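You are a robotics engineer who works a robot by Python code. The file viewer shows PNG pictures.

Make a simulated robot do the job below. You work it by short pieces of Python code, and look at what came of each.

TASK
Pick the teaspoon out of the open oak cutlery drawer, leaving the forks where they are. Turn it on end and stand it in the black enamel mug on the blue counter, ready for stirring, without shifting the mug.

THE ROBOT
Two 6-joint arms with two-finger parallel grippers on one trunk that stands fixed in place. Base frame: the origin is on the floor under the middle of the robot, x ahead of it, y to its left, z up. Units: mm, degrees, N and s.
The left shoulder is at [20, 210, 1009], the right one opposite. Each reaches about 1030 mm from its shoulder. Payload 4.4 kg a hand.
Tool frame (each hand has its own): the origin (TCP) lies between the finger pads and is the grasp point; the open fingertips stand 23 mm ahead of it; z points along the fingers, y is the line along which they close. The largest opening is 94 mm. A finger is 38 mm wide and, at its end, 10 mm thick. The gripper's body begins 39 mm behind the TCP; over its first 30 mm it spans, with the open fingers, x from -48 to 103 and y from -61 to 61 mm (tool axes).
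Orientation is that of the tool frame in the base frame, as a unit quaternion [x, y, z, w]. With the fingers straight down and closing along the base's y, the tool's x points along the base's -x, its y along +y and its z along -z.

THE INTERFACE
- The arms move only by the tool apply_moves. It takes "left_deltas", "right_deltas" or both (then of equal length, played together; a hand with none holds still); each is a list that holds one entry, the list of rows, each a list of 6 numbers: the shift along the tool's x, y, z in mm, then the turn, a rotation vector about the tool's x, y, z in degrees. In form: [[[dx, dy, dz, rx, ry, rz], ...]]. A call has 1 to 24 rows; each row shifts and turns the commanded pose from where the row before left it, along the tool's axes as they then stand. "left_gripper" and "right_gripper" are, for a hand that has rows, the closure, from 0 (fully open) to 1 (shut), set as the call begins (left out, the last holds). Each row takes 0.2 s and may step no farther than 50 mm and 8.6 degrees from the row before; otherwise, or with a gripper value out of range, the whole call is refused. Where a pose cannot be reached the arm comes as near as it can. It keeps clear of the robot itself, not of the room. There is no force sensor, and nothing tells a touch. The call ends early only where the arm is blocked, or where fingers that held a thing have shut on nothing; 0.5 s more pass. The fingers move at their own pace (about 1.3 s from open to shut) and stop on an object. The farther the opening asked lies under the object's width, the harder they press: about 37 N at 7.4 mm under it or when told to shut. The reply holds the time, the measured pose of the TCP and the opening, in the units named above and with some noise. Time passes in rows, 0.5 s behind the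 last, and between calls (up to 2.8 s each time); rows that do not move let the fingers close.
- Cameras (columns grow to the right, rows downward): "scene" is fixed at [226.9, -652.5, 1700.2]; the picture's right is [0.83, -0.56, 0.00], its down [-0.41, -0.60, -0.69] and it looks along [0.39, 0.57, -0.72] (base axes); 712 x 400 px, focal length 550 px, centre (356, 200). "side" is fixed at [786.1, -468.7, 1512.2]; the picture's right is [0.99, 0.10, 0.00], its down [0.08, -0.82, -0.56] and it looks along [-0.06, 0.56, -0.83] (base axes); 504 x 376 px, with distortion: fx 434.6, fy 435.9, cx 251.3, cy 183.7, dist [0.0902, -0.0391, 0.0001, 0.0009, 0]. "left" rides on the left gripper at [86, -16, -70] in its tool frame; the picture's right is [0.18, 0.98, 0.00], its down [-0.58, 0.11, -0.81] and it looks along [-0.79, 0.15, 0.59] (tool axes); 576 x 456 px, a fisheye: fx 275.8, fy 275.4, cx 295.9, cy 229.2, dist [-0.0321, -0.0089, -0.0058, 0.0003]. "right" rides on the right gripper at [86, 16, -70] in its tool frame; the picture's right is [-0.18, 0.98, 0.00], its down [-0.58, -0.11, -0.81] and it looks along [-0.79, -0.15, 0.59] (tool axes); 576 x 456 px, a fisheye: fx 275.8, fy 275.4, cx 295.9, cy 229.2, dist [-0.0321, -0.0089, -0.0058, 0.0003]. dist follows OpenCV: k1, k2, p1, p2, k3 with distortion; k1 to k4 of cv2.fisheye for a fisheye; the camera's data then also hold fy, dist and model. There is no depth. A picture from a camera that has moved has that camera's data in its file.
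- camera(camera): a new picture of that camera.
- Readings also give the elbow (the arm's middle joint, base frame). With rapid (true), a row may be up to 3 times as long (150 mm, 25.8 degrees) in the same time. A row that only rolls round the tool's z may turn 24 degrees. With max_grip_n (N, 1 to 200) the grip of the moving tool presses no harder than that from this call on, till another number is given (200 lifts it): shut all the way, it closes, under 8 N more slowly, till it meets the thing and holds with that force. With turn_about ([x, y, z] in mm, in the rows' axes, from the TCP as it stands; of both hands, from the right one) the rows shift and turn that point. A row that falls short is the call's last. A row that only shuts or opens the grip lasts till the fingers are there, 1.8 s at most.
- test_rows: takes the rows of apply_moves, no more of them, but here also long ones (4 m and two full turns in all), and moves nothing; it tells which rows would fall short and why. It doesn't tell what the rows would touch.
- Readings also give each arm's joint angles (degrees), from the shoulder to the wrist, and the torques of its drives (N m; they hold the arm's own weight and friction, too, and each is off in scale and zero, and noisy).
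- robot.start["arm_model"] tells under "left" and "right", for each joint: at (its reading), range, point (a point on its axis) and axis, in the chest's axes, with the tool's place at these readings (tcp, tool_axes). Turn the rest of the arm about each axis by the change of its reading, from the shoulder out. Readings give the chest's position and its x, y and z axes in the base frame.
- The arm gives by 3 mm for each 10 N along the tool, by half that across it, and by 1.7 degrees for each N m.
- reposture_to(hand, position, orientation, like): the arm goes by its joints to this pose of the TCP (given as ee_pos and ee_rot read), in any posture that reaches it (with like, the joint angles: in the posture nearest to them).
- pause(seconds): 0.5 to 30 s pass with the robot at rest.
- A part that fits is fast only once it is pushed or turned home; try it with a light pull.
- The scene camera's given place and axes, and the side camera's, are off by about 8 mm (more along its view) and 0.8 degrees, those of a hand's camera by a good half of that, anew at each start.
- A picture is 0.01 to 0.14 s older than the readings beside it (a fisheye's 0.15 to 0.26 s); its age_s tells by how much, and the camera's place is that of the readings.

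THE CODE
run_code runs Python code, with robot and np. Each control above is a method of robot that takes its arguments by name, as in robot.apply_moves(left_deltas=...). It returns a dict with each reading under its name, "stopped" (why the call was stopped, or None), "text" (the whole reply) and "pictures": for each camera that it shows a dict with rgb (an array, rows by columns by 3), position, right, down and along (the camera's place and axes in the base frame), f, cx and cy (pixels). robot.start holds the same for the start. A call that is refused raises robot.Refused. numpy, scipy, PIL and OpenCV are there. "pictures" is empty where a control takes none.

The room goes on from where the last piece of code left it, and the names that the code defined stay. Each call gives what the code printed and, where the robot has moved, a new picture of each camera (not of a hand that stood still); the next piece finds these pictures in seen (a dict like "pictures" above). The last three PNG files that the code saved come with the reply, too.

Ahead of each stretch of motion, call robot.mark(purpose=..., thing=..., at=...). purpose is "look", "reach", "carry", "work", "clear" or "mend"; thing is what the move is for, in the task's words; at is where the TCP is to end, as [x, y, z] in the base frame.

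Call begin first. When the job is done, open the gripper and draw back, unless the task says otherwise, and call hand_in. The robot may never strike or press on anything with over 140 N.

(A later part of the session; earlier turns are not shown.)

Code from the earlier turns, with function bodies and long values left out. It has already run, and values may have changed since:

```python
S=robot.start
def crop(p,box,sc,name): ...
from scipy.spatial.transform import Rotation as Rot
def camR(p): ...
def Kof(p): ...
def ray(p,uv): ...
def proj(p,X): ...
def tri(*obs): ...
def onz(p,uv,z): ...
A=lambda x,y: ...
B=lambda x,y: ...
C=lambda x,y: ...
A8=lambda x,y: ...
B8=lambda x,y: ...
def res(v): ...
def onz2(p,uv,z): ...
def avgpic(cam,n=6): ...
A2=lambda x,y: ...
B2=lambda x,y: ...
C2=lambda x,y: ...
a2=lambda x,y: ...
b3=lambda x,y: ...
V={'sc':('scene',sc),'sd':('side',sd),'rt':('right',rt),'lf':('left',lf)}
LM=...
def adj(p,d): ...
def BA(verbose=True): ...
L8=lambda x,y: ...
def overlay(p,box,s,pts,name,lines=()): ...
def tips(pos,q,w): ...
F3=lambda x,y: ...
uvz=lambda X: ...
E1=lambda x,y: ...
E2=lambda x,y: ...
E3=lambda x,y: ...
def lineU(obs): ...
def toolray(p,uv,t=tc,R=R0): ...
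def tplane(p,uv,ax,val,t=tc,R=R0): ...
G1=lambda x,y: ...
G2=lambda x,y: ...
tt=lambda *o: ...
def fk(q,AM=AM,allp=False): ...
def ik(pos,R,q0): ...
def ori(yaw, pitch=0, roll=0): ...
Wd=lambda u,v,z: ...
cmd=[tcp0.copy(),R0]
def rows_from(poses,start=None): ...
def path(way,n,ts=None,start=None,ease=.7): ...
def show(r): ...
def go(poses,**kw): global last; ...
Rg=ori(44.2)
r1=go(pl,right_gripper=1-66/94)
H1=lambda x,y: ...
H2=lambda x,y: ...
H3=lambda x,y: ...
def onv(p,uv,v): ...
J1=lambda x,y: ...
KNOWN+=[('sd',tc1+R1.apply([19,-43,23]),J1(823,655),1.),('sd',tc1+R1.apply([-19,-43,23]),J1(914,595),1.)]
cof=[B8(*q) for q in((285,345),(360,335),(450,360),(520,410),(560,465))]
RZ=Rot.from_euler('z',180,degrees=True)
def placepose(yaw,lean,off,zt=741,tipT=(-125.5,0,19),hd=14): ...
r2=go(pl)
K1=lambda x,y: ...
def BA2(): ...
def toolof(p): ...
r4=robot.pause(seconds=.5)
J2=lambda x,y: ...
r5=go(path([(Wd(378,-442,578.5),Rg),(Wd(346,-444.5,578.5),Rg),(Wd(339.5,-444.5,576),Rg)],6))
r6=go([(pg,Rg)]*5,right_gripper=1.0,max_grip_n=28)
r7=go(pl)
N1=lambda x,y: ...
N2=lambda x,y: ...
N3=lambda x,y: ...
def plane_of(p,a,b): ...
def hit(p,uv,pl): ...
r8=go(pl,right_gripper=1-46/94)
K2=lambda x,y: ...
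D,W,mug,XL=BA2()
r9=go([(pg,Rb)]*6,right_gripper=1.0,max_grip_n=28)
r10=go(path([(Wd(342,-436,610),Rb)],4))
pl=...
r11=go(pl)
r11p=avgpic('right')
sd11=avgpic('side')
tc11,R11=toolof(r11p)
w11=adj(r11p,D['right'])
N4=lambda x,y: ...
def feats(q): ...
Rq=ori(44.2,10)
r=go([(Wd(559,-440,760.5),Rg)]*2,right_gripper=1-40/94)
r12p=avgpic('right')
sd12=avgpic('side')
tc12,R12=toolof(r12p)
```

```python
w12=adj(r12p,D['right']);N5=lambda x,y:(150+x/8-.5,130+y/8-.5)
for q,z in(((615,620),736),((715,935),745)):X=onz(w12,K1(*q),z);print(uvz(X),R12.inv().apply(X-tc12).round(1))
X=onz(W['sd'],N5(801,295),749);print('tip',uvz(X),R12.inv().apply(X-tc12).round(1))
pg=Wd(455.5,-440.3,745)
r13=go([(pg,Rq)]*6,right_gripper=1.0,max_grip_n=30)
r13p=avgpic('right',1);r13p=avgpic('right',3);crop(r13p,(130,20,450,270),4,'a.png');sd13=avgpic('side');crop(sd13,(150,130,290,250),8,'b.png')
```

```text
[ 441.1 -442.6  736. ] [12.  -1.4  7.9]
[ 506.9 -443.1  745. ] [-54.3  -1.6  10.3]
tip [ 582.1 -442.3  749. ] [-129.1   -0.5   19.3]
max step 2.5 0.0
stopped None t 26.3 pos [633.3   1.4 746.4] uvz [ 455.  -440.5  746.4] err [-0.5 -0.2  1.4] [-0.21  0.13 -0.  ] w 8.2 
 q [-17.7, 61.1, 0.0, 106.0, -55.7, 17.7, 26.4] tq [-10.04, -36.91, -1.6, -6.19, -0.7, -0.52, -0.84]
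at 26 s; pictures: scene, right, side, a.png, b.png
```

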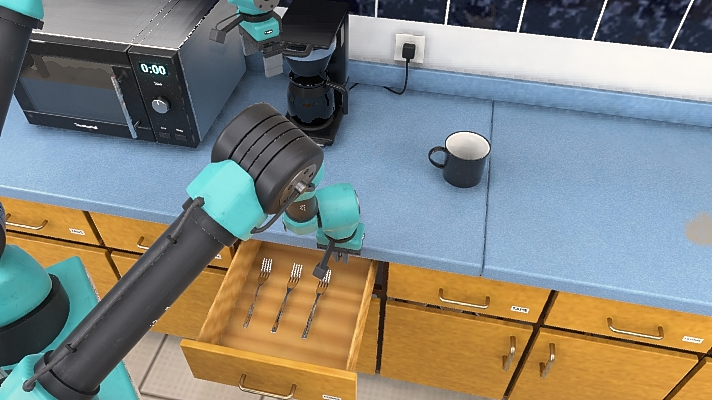

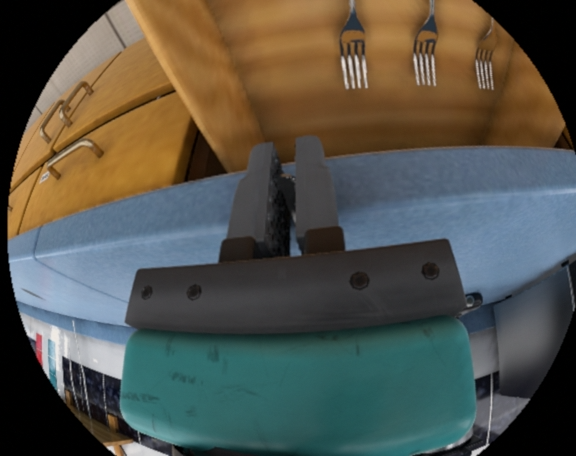

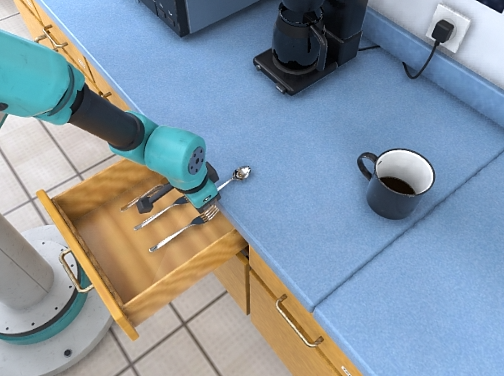

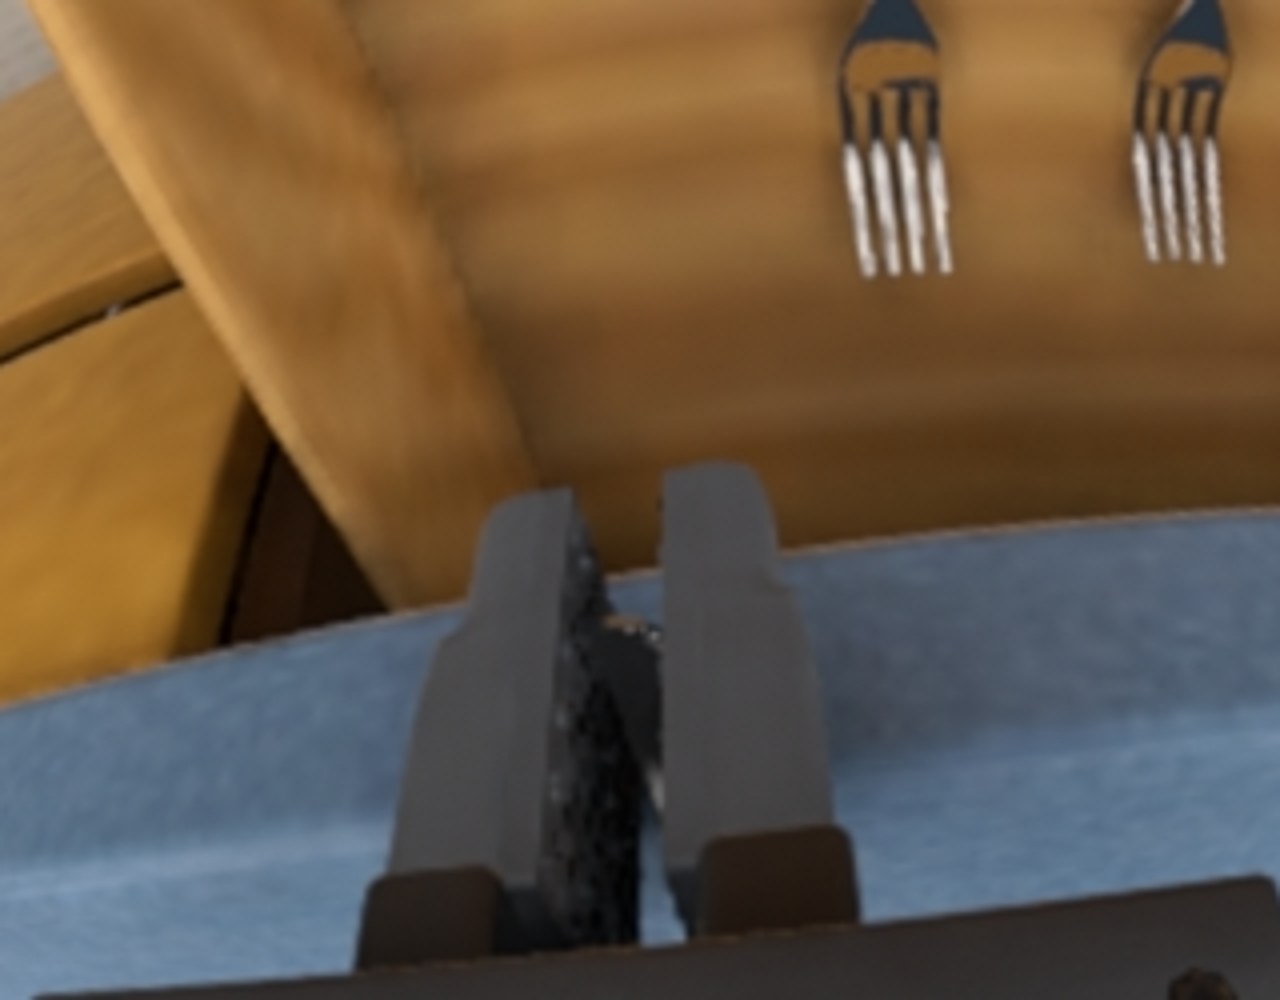

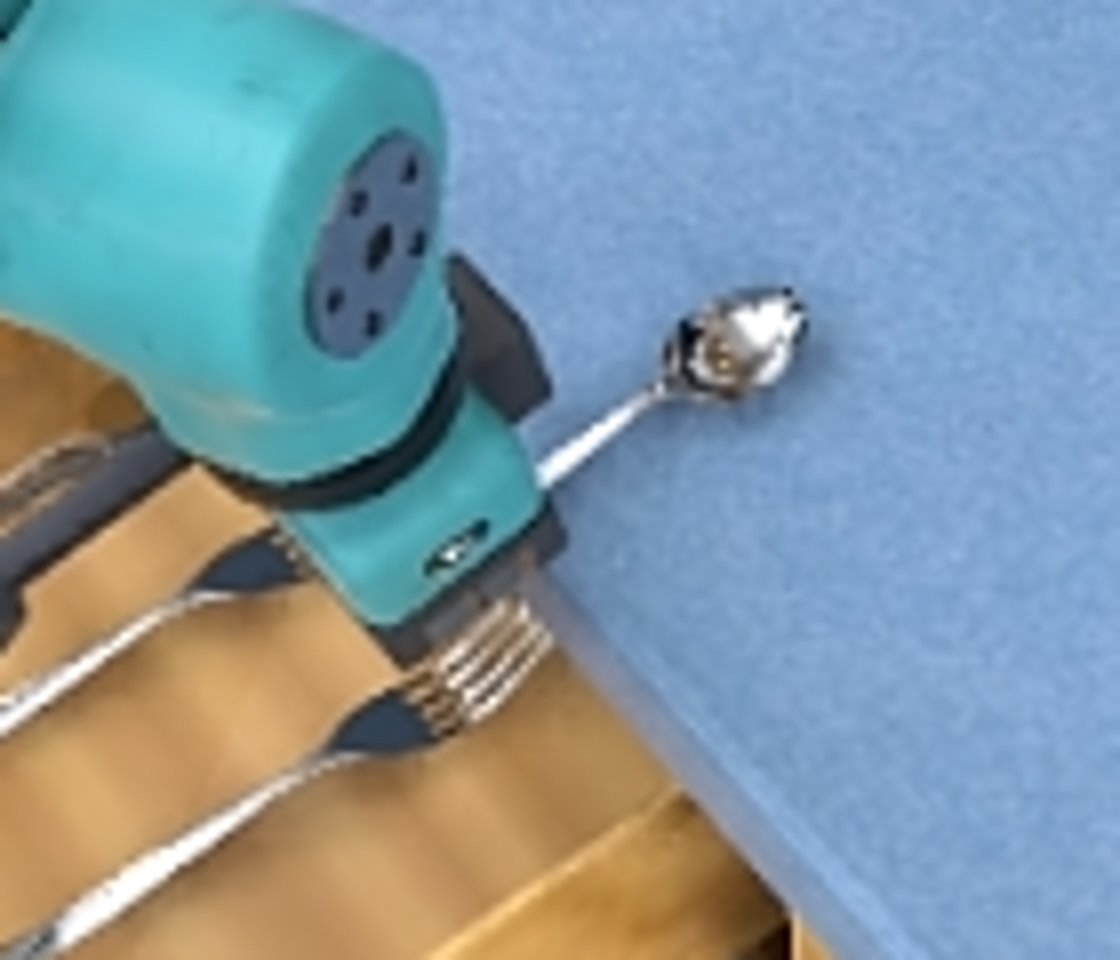

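```python
tc13,R13=toolof(r13p);X=onz(W['sd'],N5(806,303),749);tipT=R13.inv().apply(X-tc13);print(tipT)
pl=path([(Wd(456,-440.3,780),Rq),(Wd(505,-450,830),Rq)],7)
robot.mark(purpose='carry',thing='teaspoon',at=pl[-1][0].round().tolist())
r14=go(pl)
def check(box_sd,box_sc,s=7):
    global rp,sdp,scp,tcn,Rn
    avgpic('right',1);rp=avgpic('right',3);sdp=avgpic('side');scp=avgpic('scene');tcn,Rn=toolof(rp)
    pts=tcn+Rn.apply([tipT,[-19,0,23],[19,0,23]])
    overlay({**W['sd'],'rgb':sdp['rgb']},box_sd,s,pts,'a.png');overlay({**W['sc'],'rgb':scp['rgb']},box_sc,s,pts,'b.png');crop(rp,(130,20,450,270),4,'c.png')
check((160,90,320,220),(300,130,440,260))
```

```text
[-126.55221729   -4.62381763   18.13658552]
max step 23.5 0.0
stopped None t 28.1 pos [677.2  29.3 830.3] uvz [ 506.  -451.1  830.3] err [ 1.  -1.1  0.3] [-0.25  0.24 -0.  ] w 8.1 
 q [-23.0, 58.4, 0.0, 92.9, -29.7, 30.9, 3.6] tq [-9.98, -38.49, -1.21, -7.28, -1.22, -0.6, -0.95]
at 28 s; pictures: scene, right, side, a.png, b.png, c.png
```

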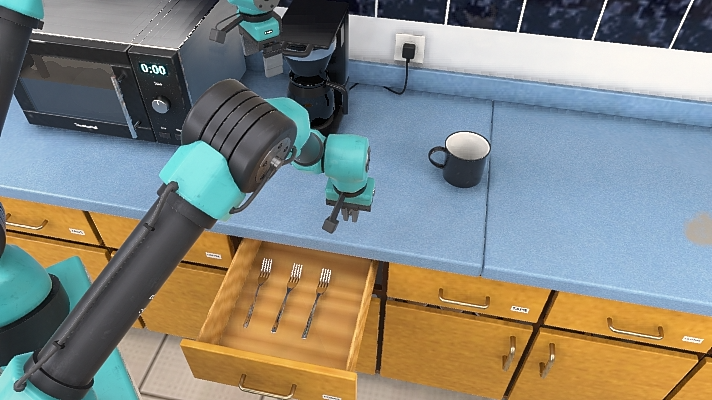

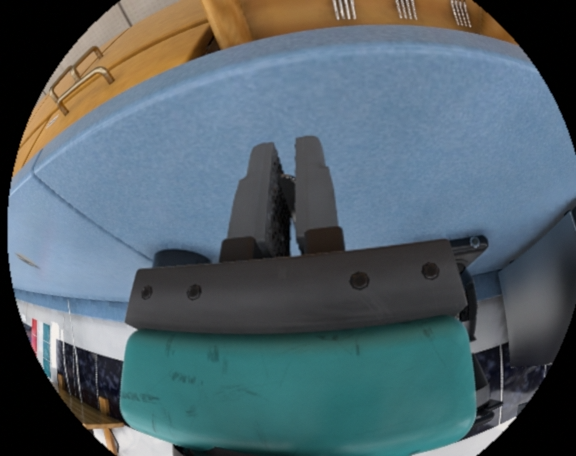

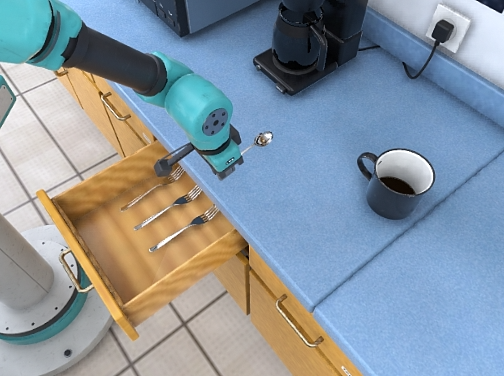

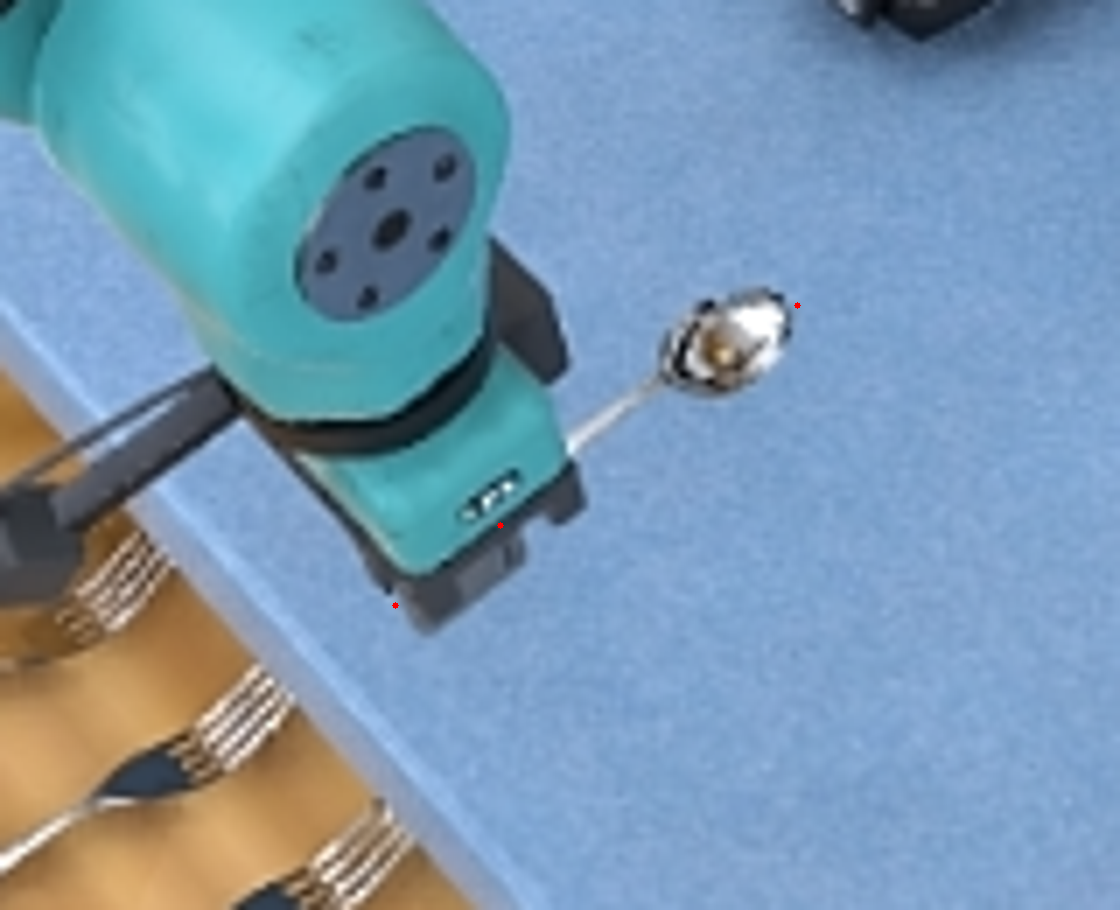

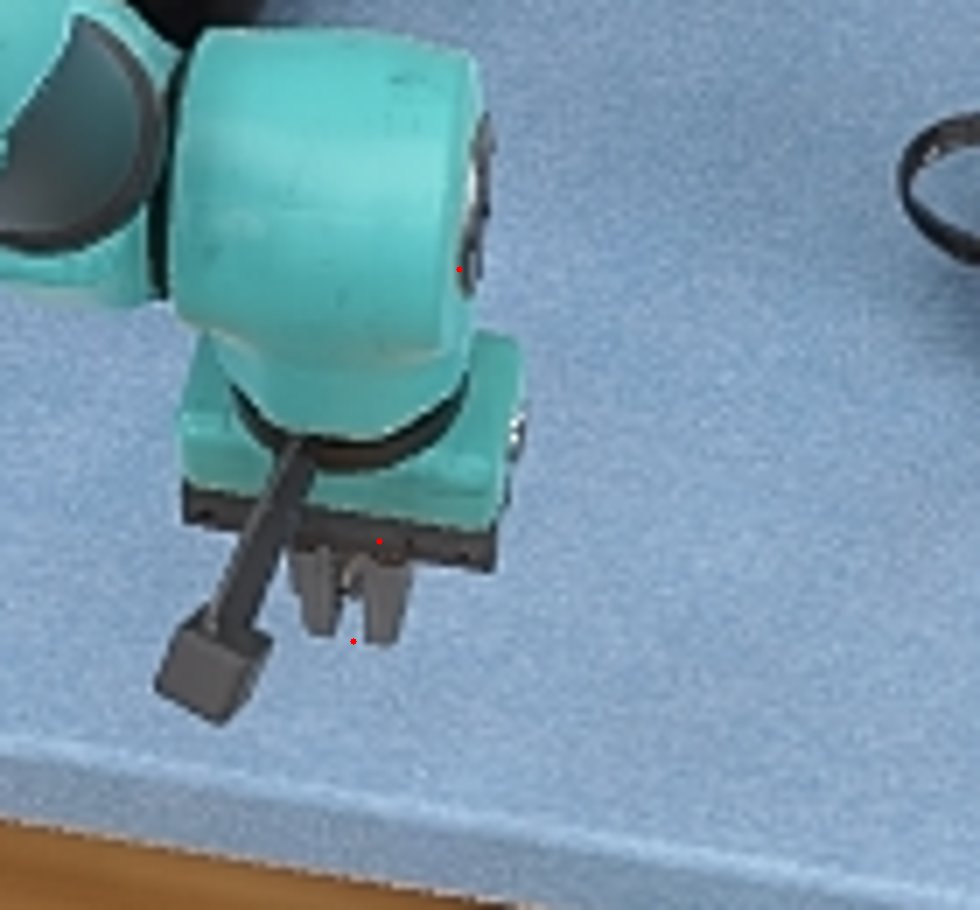

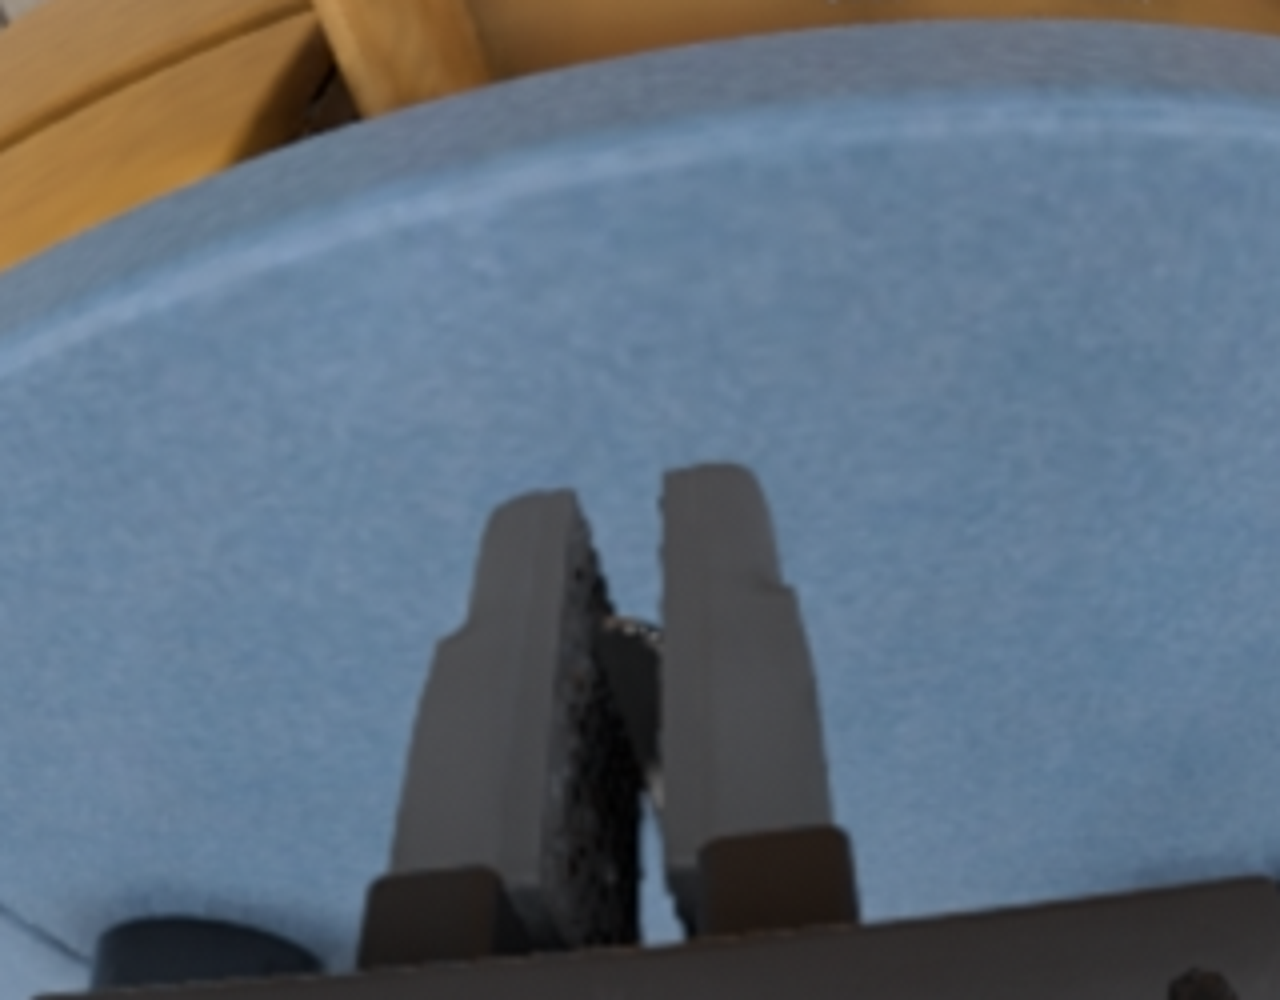

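```python
tipT=np.array([-126,-2.5,19.])
def placepose(yaw,al,off,zt):
    R=ori(yaw,90+al)*RZ;h=np.array([np.cos(np.radians(yaw)),np.sin(np.radians(yaw)),0])
    p=np.r_[mug[:2],0]-h*off-R.apply([-29,-.5,10]);p[2]=zt-R.apply(tipT)[2];return p,R
pp,Rp=placepose(9,11,42,745);print(mug,pp,pp+Rp.apply(tipT))
pa=pp+[0,0,118]
qa,e=ik(pa,Rp,[-18,78,0,47,8,-41,154]);qp,e2=ik(pp,Rp,qa);print(qa.round(1),e,qp.round(1),e2)
q0=np.array(r14['right_joint angles'])
for t in np.linspace(0,1,13):
    p,R,P=fk(q0+(qa-q0)*t,allp=True);tp=p+R.apply(tipT);print(round(t,2),'tcp',p.round(),'tip',tp.round(),'dmug',np.linalg.norm(tp[:2]-mug[:2]).round(),'cam',(p+R.apply([110,16,-73])).round(),'wr',P[5].round())
```

```text
[1023.2424375    43.1790587   835.50593812   53.76020938] [966.6769924   33.71373978 865.0596542 ] [1008.45313632   42.86159376  745.        ]
[-18.3  78.9   0.   44.6   9.2 -41.1 152.3] 3.605974142526292e-13 [-15.5  90.4   0.   36.7   4.7 -44.5 156.3] 5.802747138078161e-12
0.0 tcp [678.  29. 830.] tip [771. 116. 832.] dmug 263.0 cam [580. -43. 883.] wr [ 657.    8. 1004.]
0.08 tcp [708.  49. 831.] tip [821. 106. 849.] dmug 212.0 cam [592.  -2. 871.] wr [ 672.    9. 1000.]
0.17 tcp [740.  65. 836.] tip [862.  87. 863.] dmug 167.0 cam [613.  42. 866.] wr [687.  10. 996.]
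0.25 tcp [771.  79. 844.] tip [894.  64. 873.] dmug 131.0 cam [641.  82. 871.] wr [701.  11. 991.]
0.33 tcp [802.  89. 854.] tip [918.  40. 877.] dmug 106.0 cam [676. 117. 885.] wr [714.  11. 987.]
0.42 tcp [832.  95. 867.] tip [934.  19. 875.] dmug 93.0 cam [714. 143. 907.] wr [727.  11. 982.]
0.5 tcp [860.  97. 882.] tip [944.   3. 869.] dmug 89.0 cam [754. 156. 936.] wr [739.  11. 978.]
0.58 tcp [886.  96. 899.] tip [953.  -6. 859.] dmug 86.0 cam [791. 157. 969.] wr [750.  10. 973.]
0.67 tcp [909.  90. 916.] tip [960.  -6. 849.] dmug 80.0 cam [ 824.  144. 1002.] wr [760.  10. 968.]
0.75 tcp [929.  81. 933.] tip [969.   1. 842.] dmug 69.0 cam [ 849.  120. 1032.] wr [770.   9. 963.]
0.83 tcp [946.  68. 951.] tip [980.  13. 841.] dmug 52.0 cam [ 867.   86. 1056.] wr [779.   8. 959.]
0.92 tcp [958.  52. 968.] tip [994.  28. 848.] dmug 33.0 cam [ 876.   46. 1072.] wr [787.   7. 954.]
1.0 tcp [967.  34. 983.] tip [1008.   43.  863.] dmug 15.0 cam [ 878.    3. 1077.] wr [795.   6. 949.]
at 28 s; pictures: none, as the robot has not moved
```

```python
pa=pp+[0,0,153]
qa,e=ik(pa,Rp,qa)
for t in np.linspace(.5,1,7):
    p,R=fk(q0+(qa-q0)*t);tp=p+R.apply(tipT);print(tp.round(),np.linalg.norm(tp[:2]-mug[:2]).round())
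robot.mark(purpose='carry',thing='teaspoon',at=pa.round().tolist())
r15=robot.reposture_to(hand='right',position=pa.tolist(),orientation=Rp.as_quat().tolist(),like=qa.tolist())
cmd[:]=[pa,Rp];show(r15)
check((320,60,470,230),(400,50,530,200),6)
```

```text
[944.   3. 886.] 89.0
[952.  -6. 879.] 86.0
[960.  -6. 873.] 80.0
[969.   1. 869.] 69.0
[980.  13. 870.] 53.0
[994.  28. 880.] 33.0
[1008.   43.  898.] 15.0
Traceback (most recent call last):
  File "code39", line 7, in <module>
    r15=robot.reposture_to(hand='right',position=pa.tolist(),orientation=Rp.as_quat().tolist(),like=qa.tolist())
Refused: it found no way there; nothing moved
at 28 s; pictures: scene, side
```

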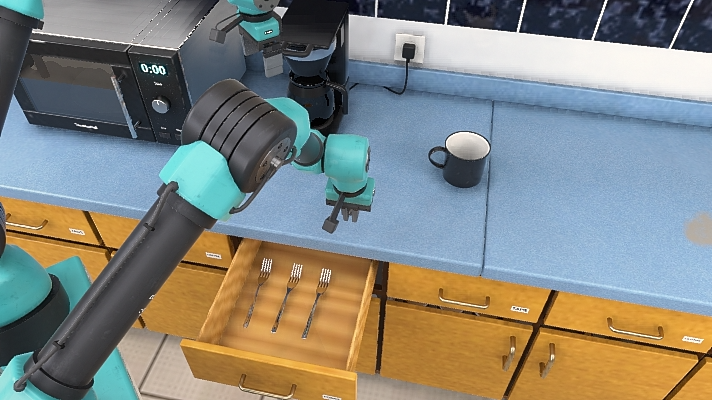

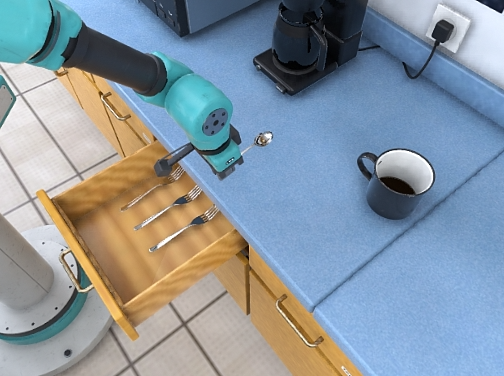

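```python
def jpath(q0,q1,n,start,end):
    p0,R0_=fk(q0);p1,R1_=fk(q1);out=[]
    for t in np.arange(1,n+1)/n:
        p,R=fk(q0+(q1-q0)*t)
        dr=(1-t)*(start[1]*R0_.inv()).as_rotvec()+t*(end[1]*R1_.inv()).as_rotvec()
        out.append((p+(1-t)*(start[0]-p0)+t*(end[0]-p1),Rot.from_rotvec(dr)*R))
    return out
print(qa,cmd[0],fk(q0)[0])
jp=jpath(q0,qa,22,cmd,(pa,Rp))
rr=rows_from(jp+[(pp,Rp)]);print(rr.round(1))
print(robot.test_rows(right_deltas=[rr.tolist()])['text'])
```

```text
[-19.08695524  76.18338225   0.          45.00759979  10.88313726
 -39.02294979 150.66685018] [675.76678331  29.39820694 830.        ] [677.53396932  29.45723253 829.59748784]
[[-1.950e+01 -4.000e+00  1.600e+00 -9.000e-01 -4.300e+00  8.800e+00]
 [-1.970e+01 -1.700e+00  2.000e+00 -1.300e+00 -4.200e+00  8.800e+00]
 [-1.970e+01  6.000e-01  2.300e+00 -1.700e+00 -4.000e+00  8.800e+00]
 [-1.930e+01  2.900e+00  2.600e+00 -2.100e+00 -3.900e+00  8.800e+00]
 [-1.870e+01  5.000e+00  2.900e+00 -2.400e+00 -3.700e+00  8.800e+00]
 [-1.780e+01  7.000e+00  3.200e+00 -2.800e+00 -3.400e+00  8.800e+00]
 [-1.660e+01  8.900e+00  3.500e+00 -3.100e+00 -3.100e+00  8.700e+00]
 [-1.530e+01  1.050e+01  3.700e+00 -3.500e+00 -2.800e+00  8.700e+00]
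 [-1.380e+01  1.200e+01  3.900e+00 -3.700e+00 -2.500e+00  8.700e+00]
 [-1.220e+01  1.320e+01  4.000e+00 -4.000e+00 -2.100e+00  8.700e+00]
 [-1.040e+01  1.430e+01  4.100e+00 -4.200e+00 -1.700e+00  8.600e+00]
 [-8.600e+00  1.500e+01  4.200e+00 -4.400e+00 -1.300e+00  8.600e+00]
 [-6.800e+00  1.560e+01  4.300e+00 -4.500e+00 -8.000e-01  8.600e+00]
 [-5.000e+00  1.590e+01  4.300e+00 -4.600e+00 -3.000e-01  8.600e+00]
 [-3.100e+00  1.610e+01  4.300e+00 -4.600e+00  1.000e-01  8.500e+00]
 [-1.400e+00  1.600e+01  4.200e+00 -4.600e+00  6.000e-01  8.500e+00]
 [ 4.000e-01  1.570e+01  4.200e+00 -4.500e+00  1.100e+00  8.500e+00]
 [ 2.000e+00  1.530e+01  4.000e+00 -4.400e+00  1.500e+00  8.400e+00]
 [ 3.600e+00  1.480e+01  3.900e+00 -4.200e+00  2.000e+00  8.400e+00]
 [ 5.000e+00  1.410e+01  3.800e+00 -4.000e+00  2.400e+00  8.300e+00]
 [ 6.400e+00  1.330e+01  3.600e+00 -3.700e+00  2.800e+00  8.300e+00]
 [ 7.700e+00  1.230e+01  3.400e+00 -3.400e+00  3.200e+00  8.300e+00]
 [-1.502e+02 -0.000e+00 -2.920e+01  0.000e+00  0.000e+00  0.000e+00]]
every row is in reach
at 28 s; pictures: scene, side
```

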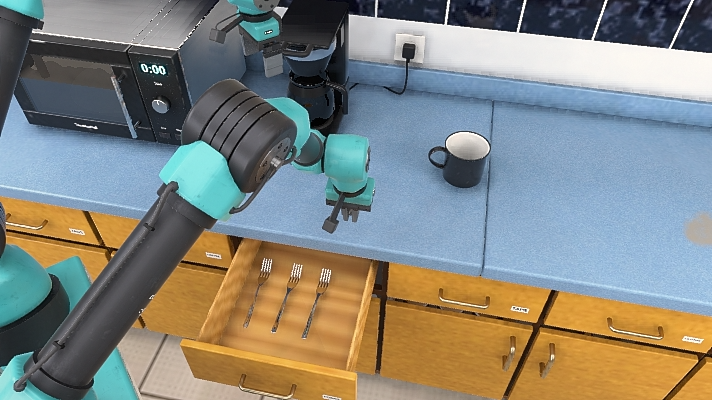

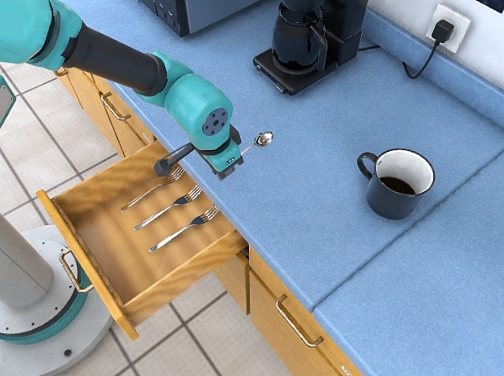

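```python
jp=jpath(q0,qa,26,cmd,(pa,Rp))
rr=rows_from(jp[:24]);tx=robot.test_rows(right_deltas=[rr.tolist()])['text'];print(tx,np.linalg.norm(rr[:,3:],axis=1).max())
if tx.startswith('every'):
    robot.mark(purpose='carry',thing='teaspoon',at=jp[23][0].round().tolist())
    r15=go(jp[:24])
    check((320,40,490,230),(390,30,540,200),5)
```

```text
every row is in reach 8.302731826157482
max step 16.9 8.3
stopped None t 33.3 pos [ 958.7   50.  1000.2] uvz [ 722.2 -632.5 1000.2] err [-0.4 -0.6 -0.9] [-0.06 -0.08 -0.04] w 8.2 
 q [-19.4, 75.0, 0.0, 48.3, 8.0, -33.5, 139.1] tq [-13.0, -46.57, -0.62, -10.51, -1.42, -1.52, -1.01]
at 33 s; pictures: scene, right, side, a.png, b.png, c.png
```

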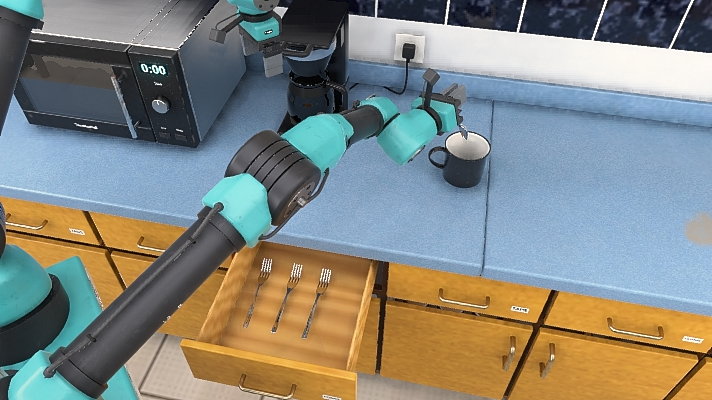

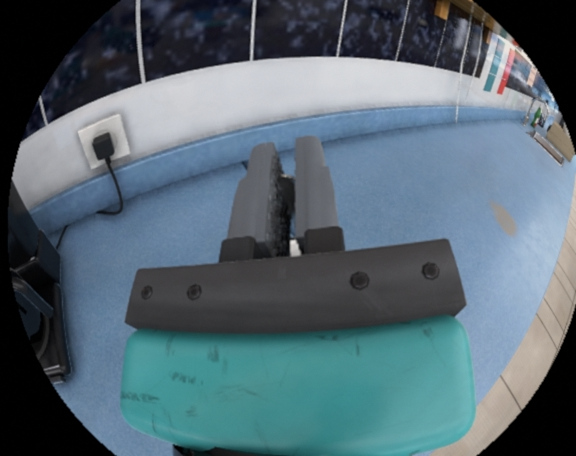

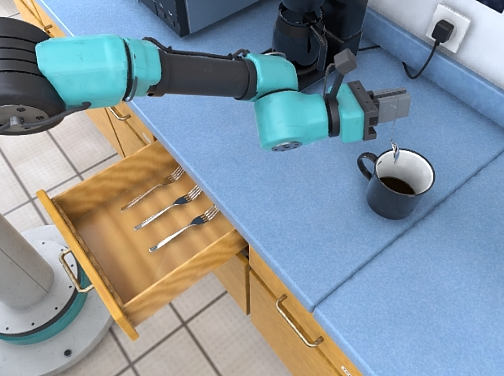

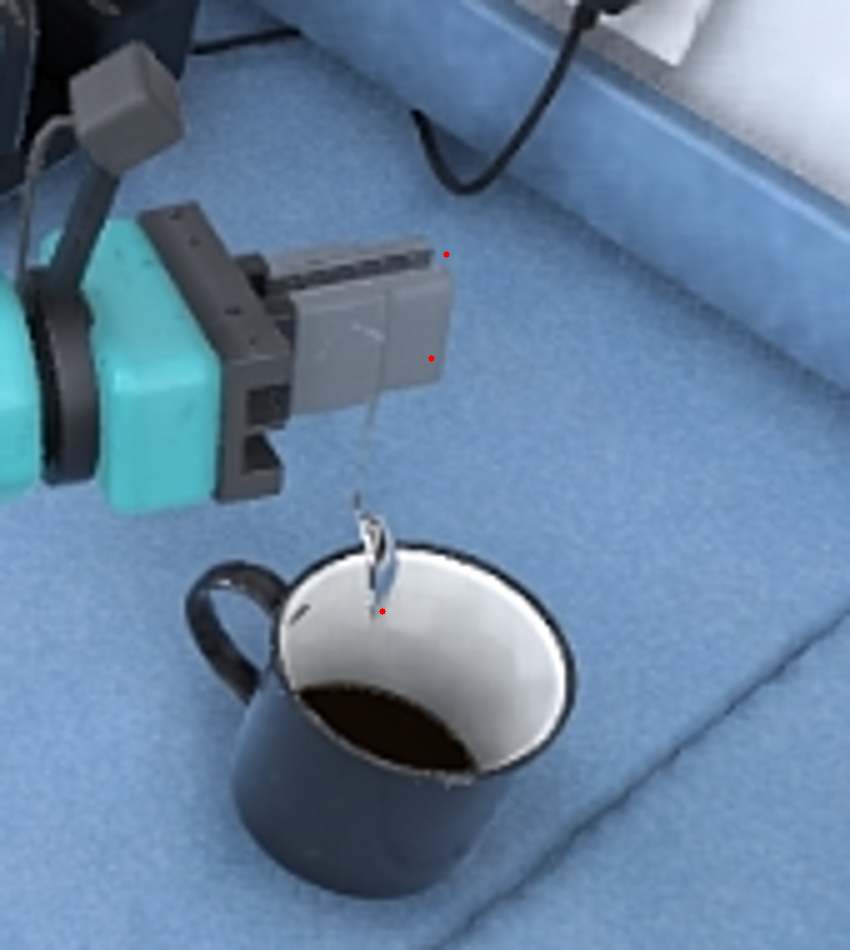

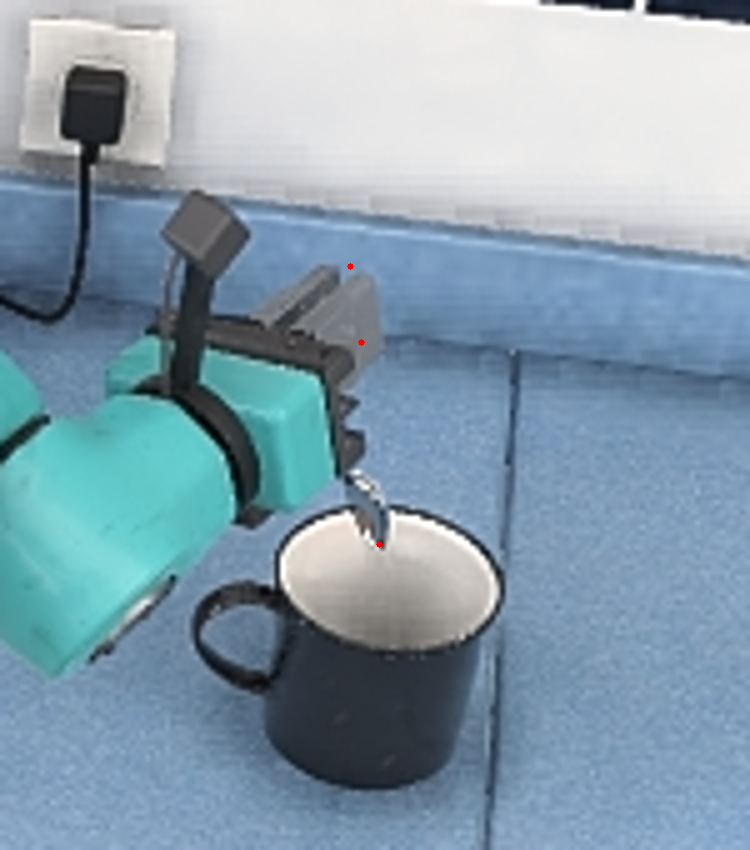

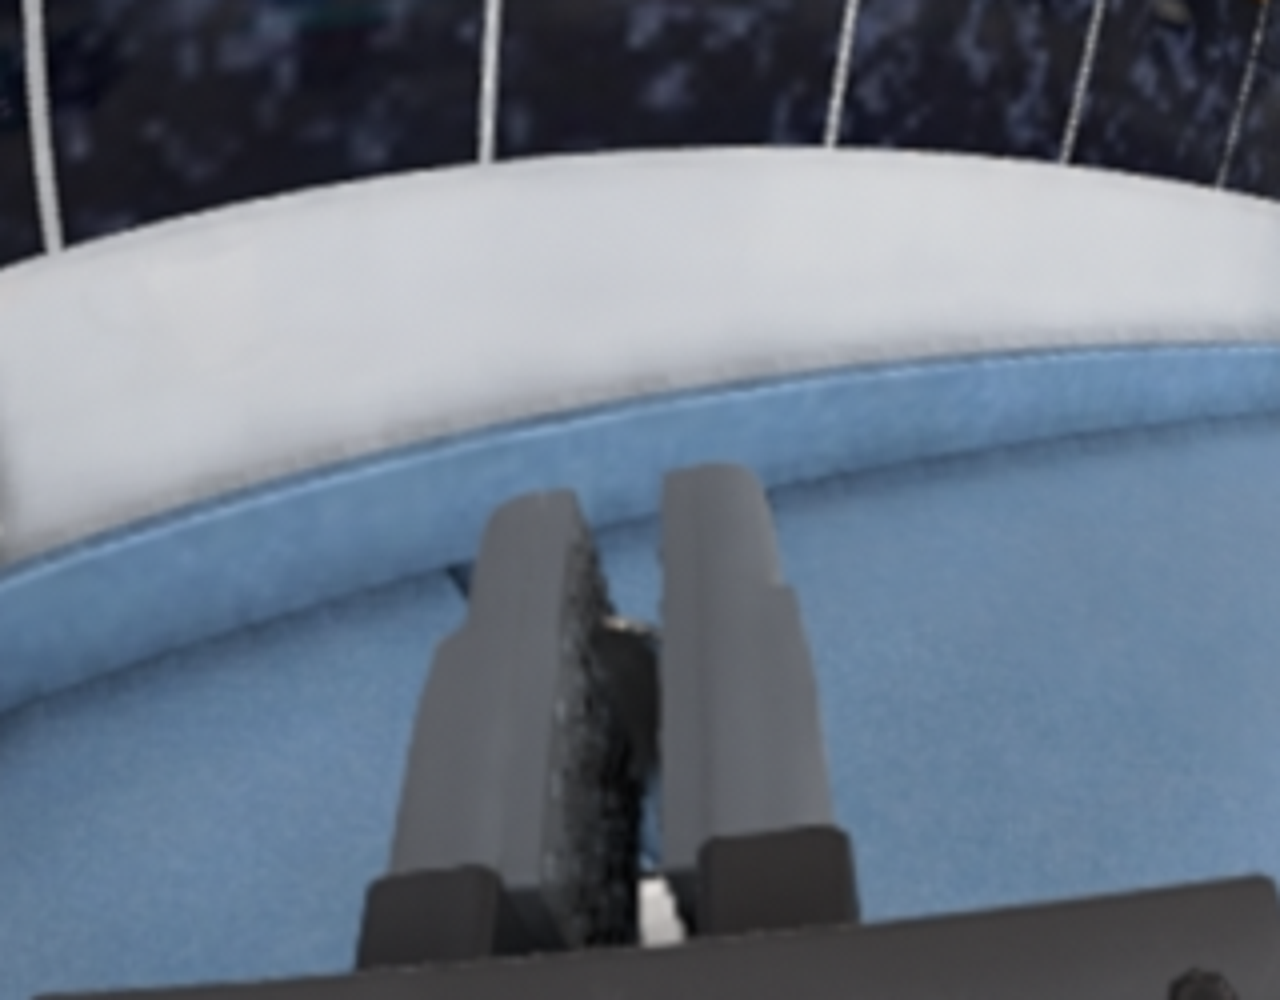

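```python
Q1=lambda x,y:(320+x/5-.5,40+y/5-.5);Q2=lambda x,y:(390+x/5-.5,30+y/5-.5)
t15=(tcn+np.array(r15['right_ee_pos']))/2;R15=Rn
KNOWN+=[('sd',t15+R15.apply([19,0,23]),Q1(439,256),.5),('sc',t15+R15.apply([19,0,23]),Q2(348,269),.5),('sd',t15+R15.apply([-19,13,23]),Q1(443,381),.8)]
V['r15']=('right',rp)
LM['sockTL']['r15']=(76.5,129.5);LM['sockTR']['r15']=(119,113);LM['sockBR']['r15']=(130,152);LM['sockBL']['r15']=(91,168.5)
D,W,mug,XL=BA2()
X,e=tri((W['sd'],Q1(373,616)),(W['sc'],Q2(381,549)));print('tip',R15.inv().apply(X-t15),e)
for q in((373,616),(358,500),(367,450),(376,398)):print(tplane(W['sd'],Q1(*q),1,-1,t15,R15))
print('counter via mug base',[ (z,np.linalg.norm(onz(W['sc'],A8(440,622),z)[:2]-mug[:2]).round(1),np.linalg.norm(onz(W['sd'],B8(330,665),z)[:2]-mug[:2]).round(1)) for z in (739,743)])
for z in (745,750,755):print(z,[np.linalg.norm(onz(W['sd'],q,z)[:2]-mug[:2]).round(1) for q in cof])
w11=adj(r11p,D['right']);o,d=ray(w11,(527/5-.5,150+1095/5-.5));t=((mug[:3]-o)@d);print('rim side in r11',(o+d*t).round(1),np.linalg.norm((o+d*t-mug[:3])[:2]))
```

```text
right [ 1.62  3.58 -1.68  0.52  0.24 -0.39] {'rt': [0.23, -0.38, -0.24, -0.06, -0.12, -0.0], 'r1': [-0.59, -0.27, -1.91, -0.08, 0.23, -0.09], 'r2': [0.59, -0.51, -0.48, -0.03, -0.03, 0.0], 'r3': [0.36, -0.51, -0.75, -0.02, -0.02, -0.0], 'r7': [0.37, 0.8, 0.67, 0.09, -0.01, -0.05], 'r5': [-1.06, 1.24, 1.02, 0.04, 0.04, -0.01], 'r8': [-0.03, 0.09, 0.74, 0.02, 0.02, 0.0], 'r15': [-0.16, 1.35, 0.21, 0.13, -0.01, 0.14]} mug [1024.9   42.8  838.    54.1] [1.2 1.4 1.6 0.4] end sd [1.  0.7 1.4]
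tip [-120.74584338    4.89842692   14.80212604] [0.5, 0.5]
[-125.4   -1.    17.5]
[-71.8  -1.    6.9]
[-51.3  -1.    7.9]
[-30.7  -1.    8.7]
counter via mug base [(739, np.float64(44.9), np.float64(47.4)), (743, np.float64(48.9), np.float64(50.1))]
745 [np.float64(51.9), np.float64(53.8), np.float64(53.5), np.float64(52.5), np.float64(51.7)]
750 [np.float64(49.0), np.float64(49.9), np.float64(49.4), np.float64(48.9), np.float64(48.9)]
755 [np.float64(46.4), np.float64(46.3), np.float64(45.5), np.float64(45.3), np.float64(46.2)]
rim side in r11 [1019.4  -12.6  836.6] 55.58917252747157
at 33 s; pictures: none, as the robot has not moved
```

```python
tipT=np.array([-125.5,-1,17.5])
pp,Rp=placepose(9,11,42,749);print(pp,pp+Rp.apply(tipT))
pl=path([(pp+[3,0,112],Rp),(pp+[1,0,40],Rp),(pp,Rp)],12,ts=[0,.33,.75,1.],ease=.85)
for p,R in pl: tp=p+R.apply(tipT);print(tp.round(),np.linalg.norm(tp[:2]-mug[:2]).round(),end=';')
tx=robot.test_rows(right_deltas=[rows_from(pl).tolist()])['text'];print(tx)
if tx.startswith('every'):
    robot.mark(purpose='carry',thing='teaspoon',at=(pp-[0,0,4]).round().tolist())
    r16=go(pl)
    check((320,110,450,230),(405,100,515,200),8)
```

```text
[968.3804794   33.29439225 868.8550541 ] [1008.84273252   40.71544869  749.        ]
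[995.  28. 881.] 34.0;[997.  28. 880.] 31.0;[1002.   30.  876.] 27.0;[1008.   33.  870.] 20.0;[1012.   41.  859.] 13.0;[1011.   41.  837.] 14.0;[1010.   41.  807.] 15.0;[1010.   41.  783.] 15.0;[1009.   41.  767.] 16.0;[1009.   41.  757.] 16.0;[1009.   41.  751.] 16.0;[1009.   41.  749.] 16.0;every row is in reach
max step 29.5 5.6
stopped None t 36.2 pos [970.   32.  869.5] uvz [ 717.8 -653.2  869.5] err [ 0.3 -2.1  0.6] [ 0.06 -0.02 -0.13] w 8.1 
 q [-15.4, 91.0, 0.0, 34.8, 4.7, -43.1, 156.1] tq [-13.97, -47.45, -1.55, -10.86, -1.46, -1.39, -0.98]
at 36 s; pictures: scene, right, side, a.png, b.png, c.png
```

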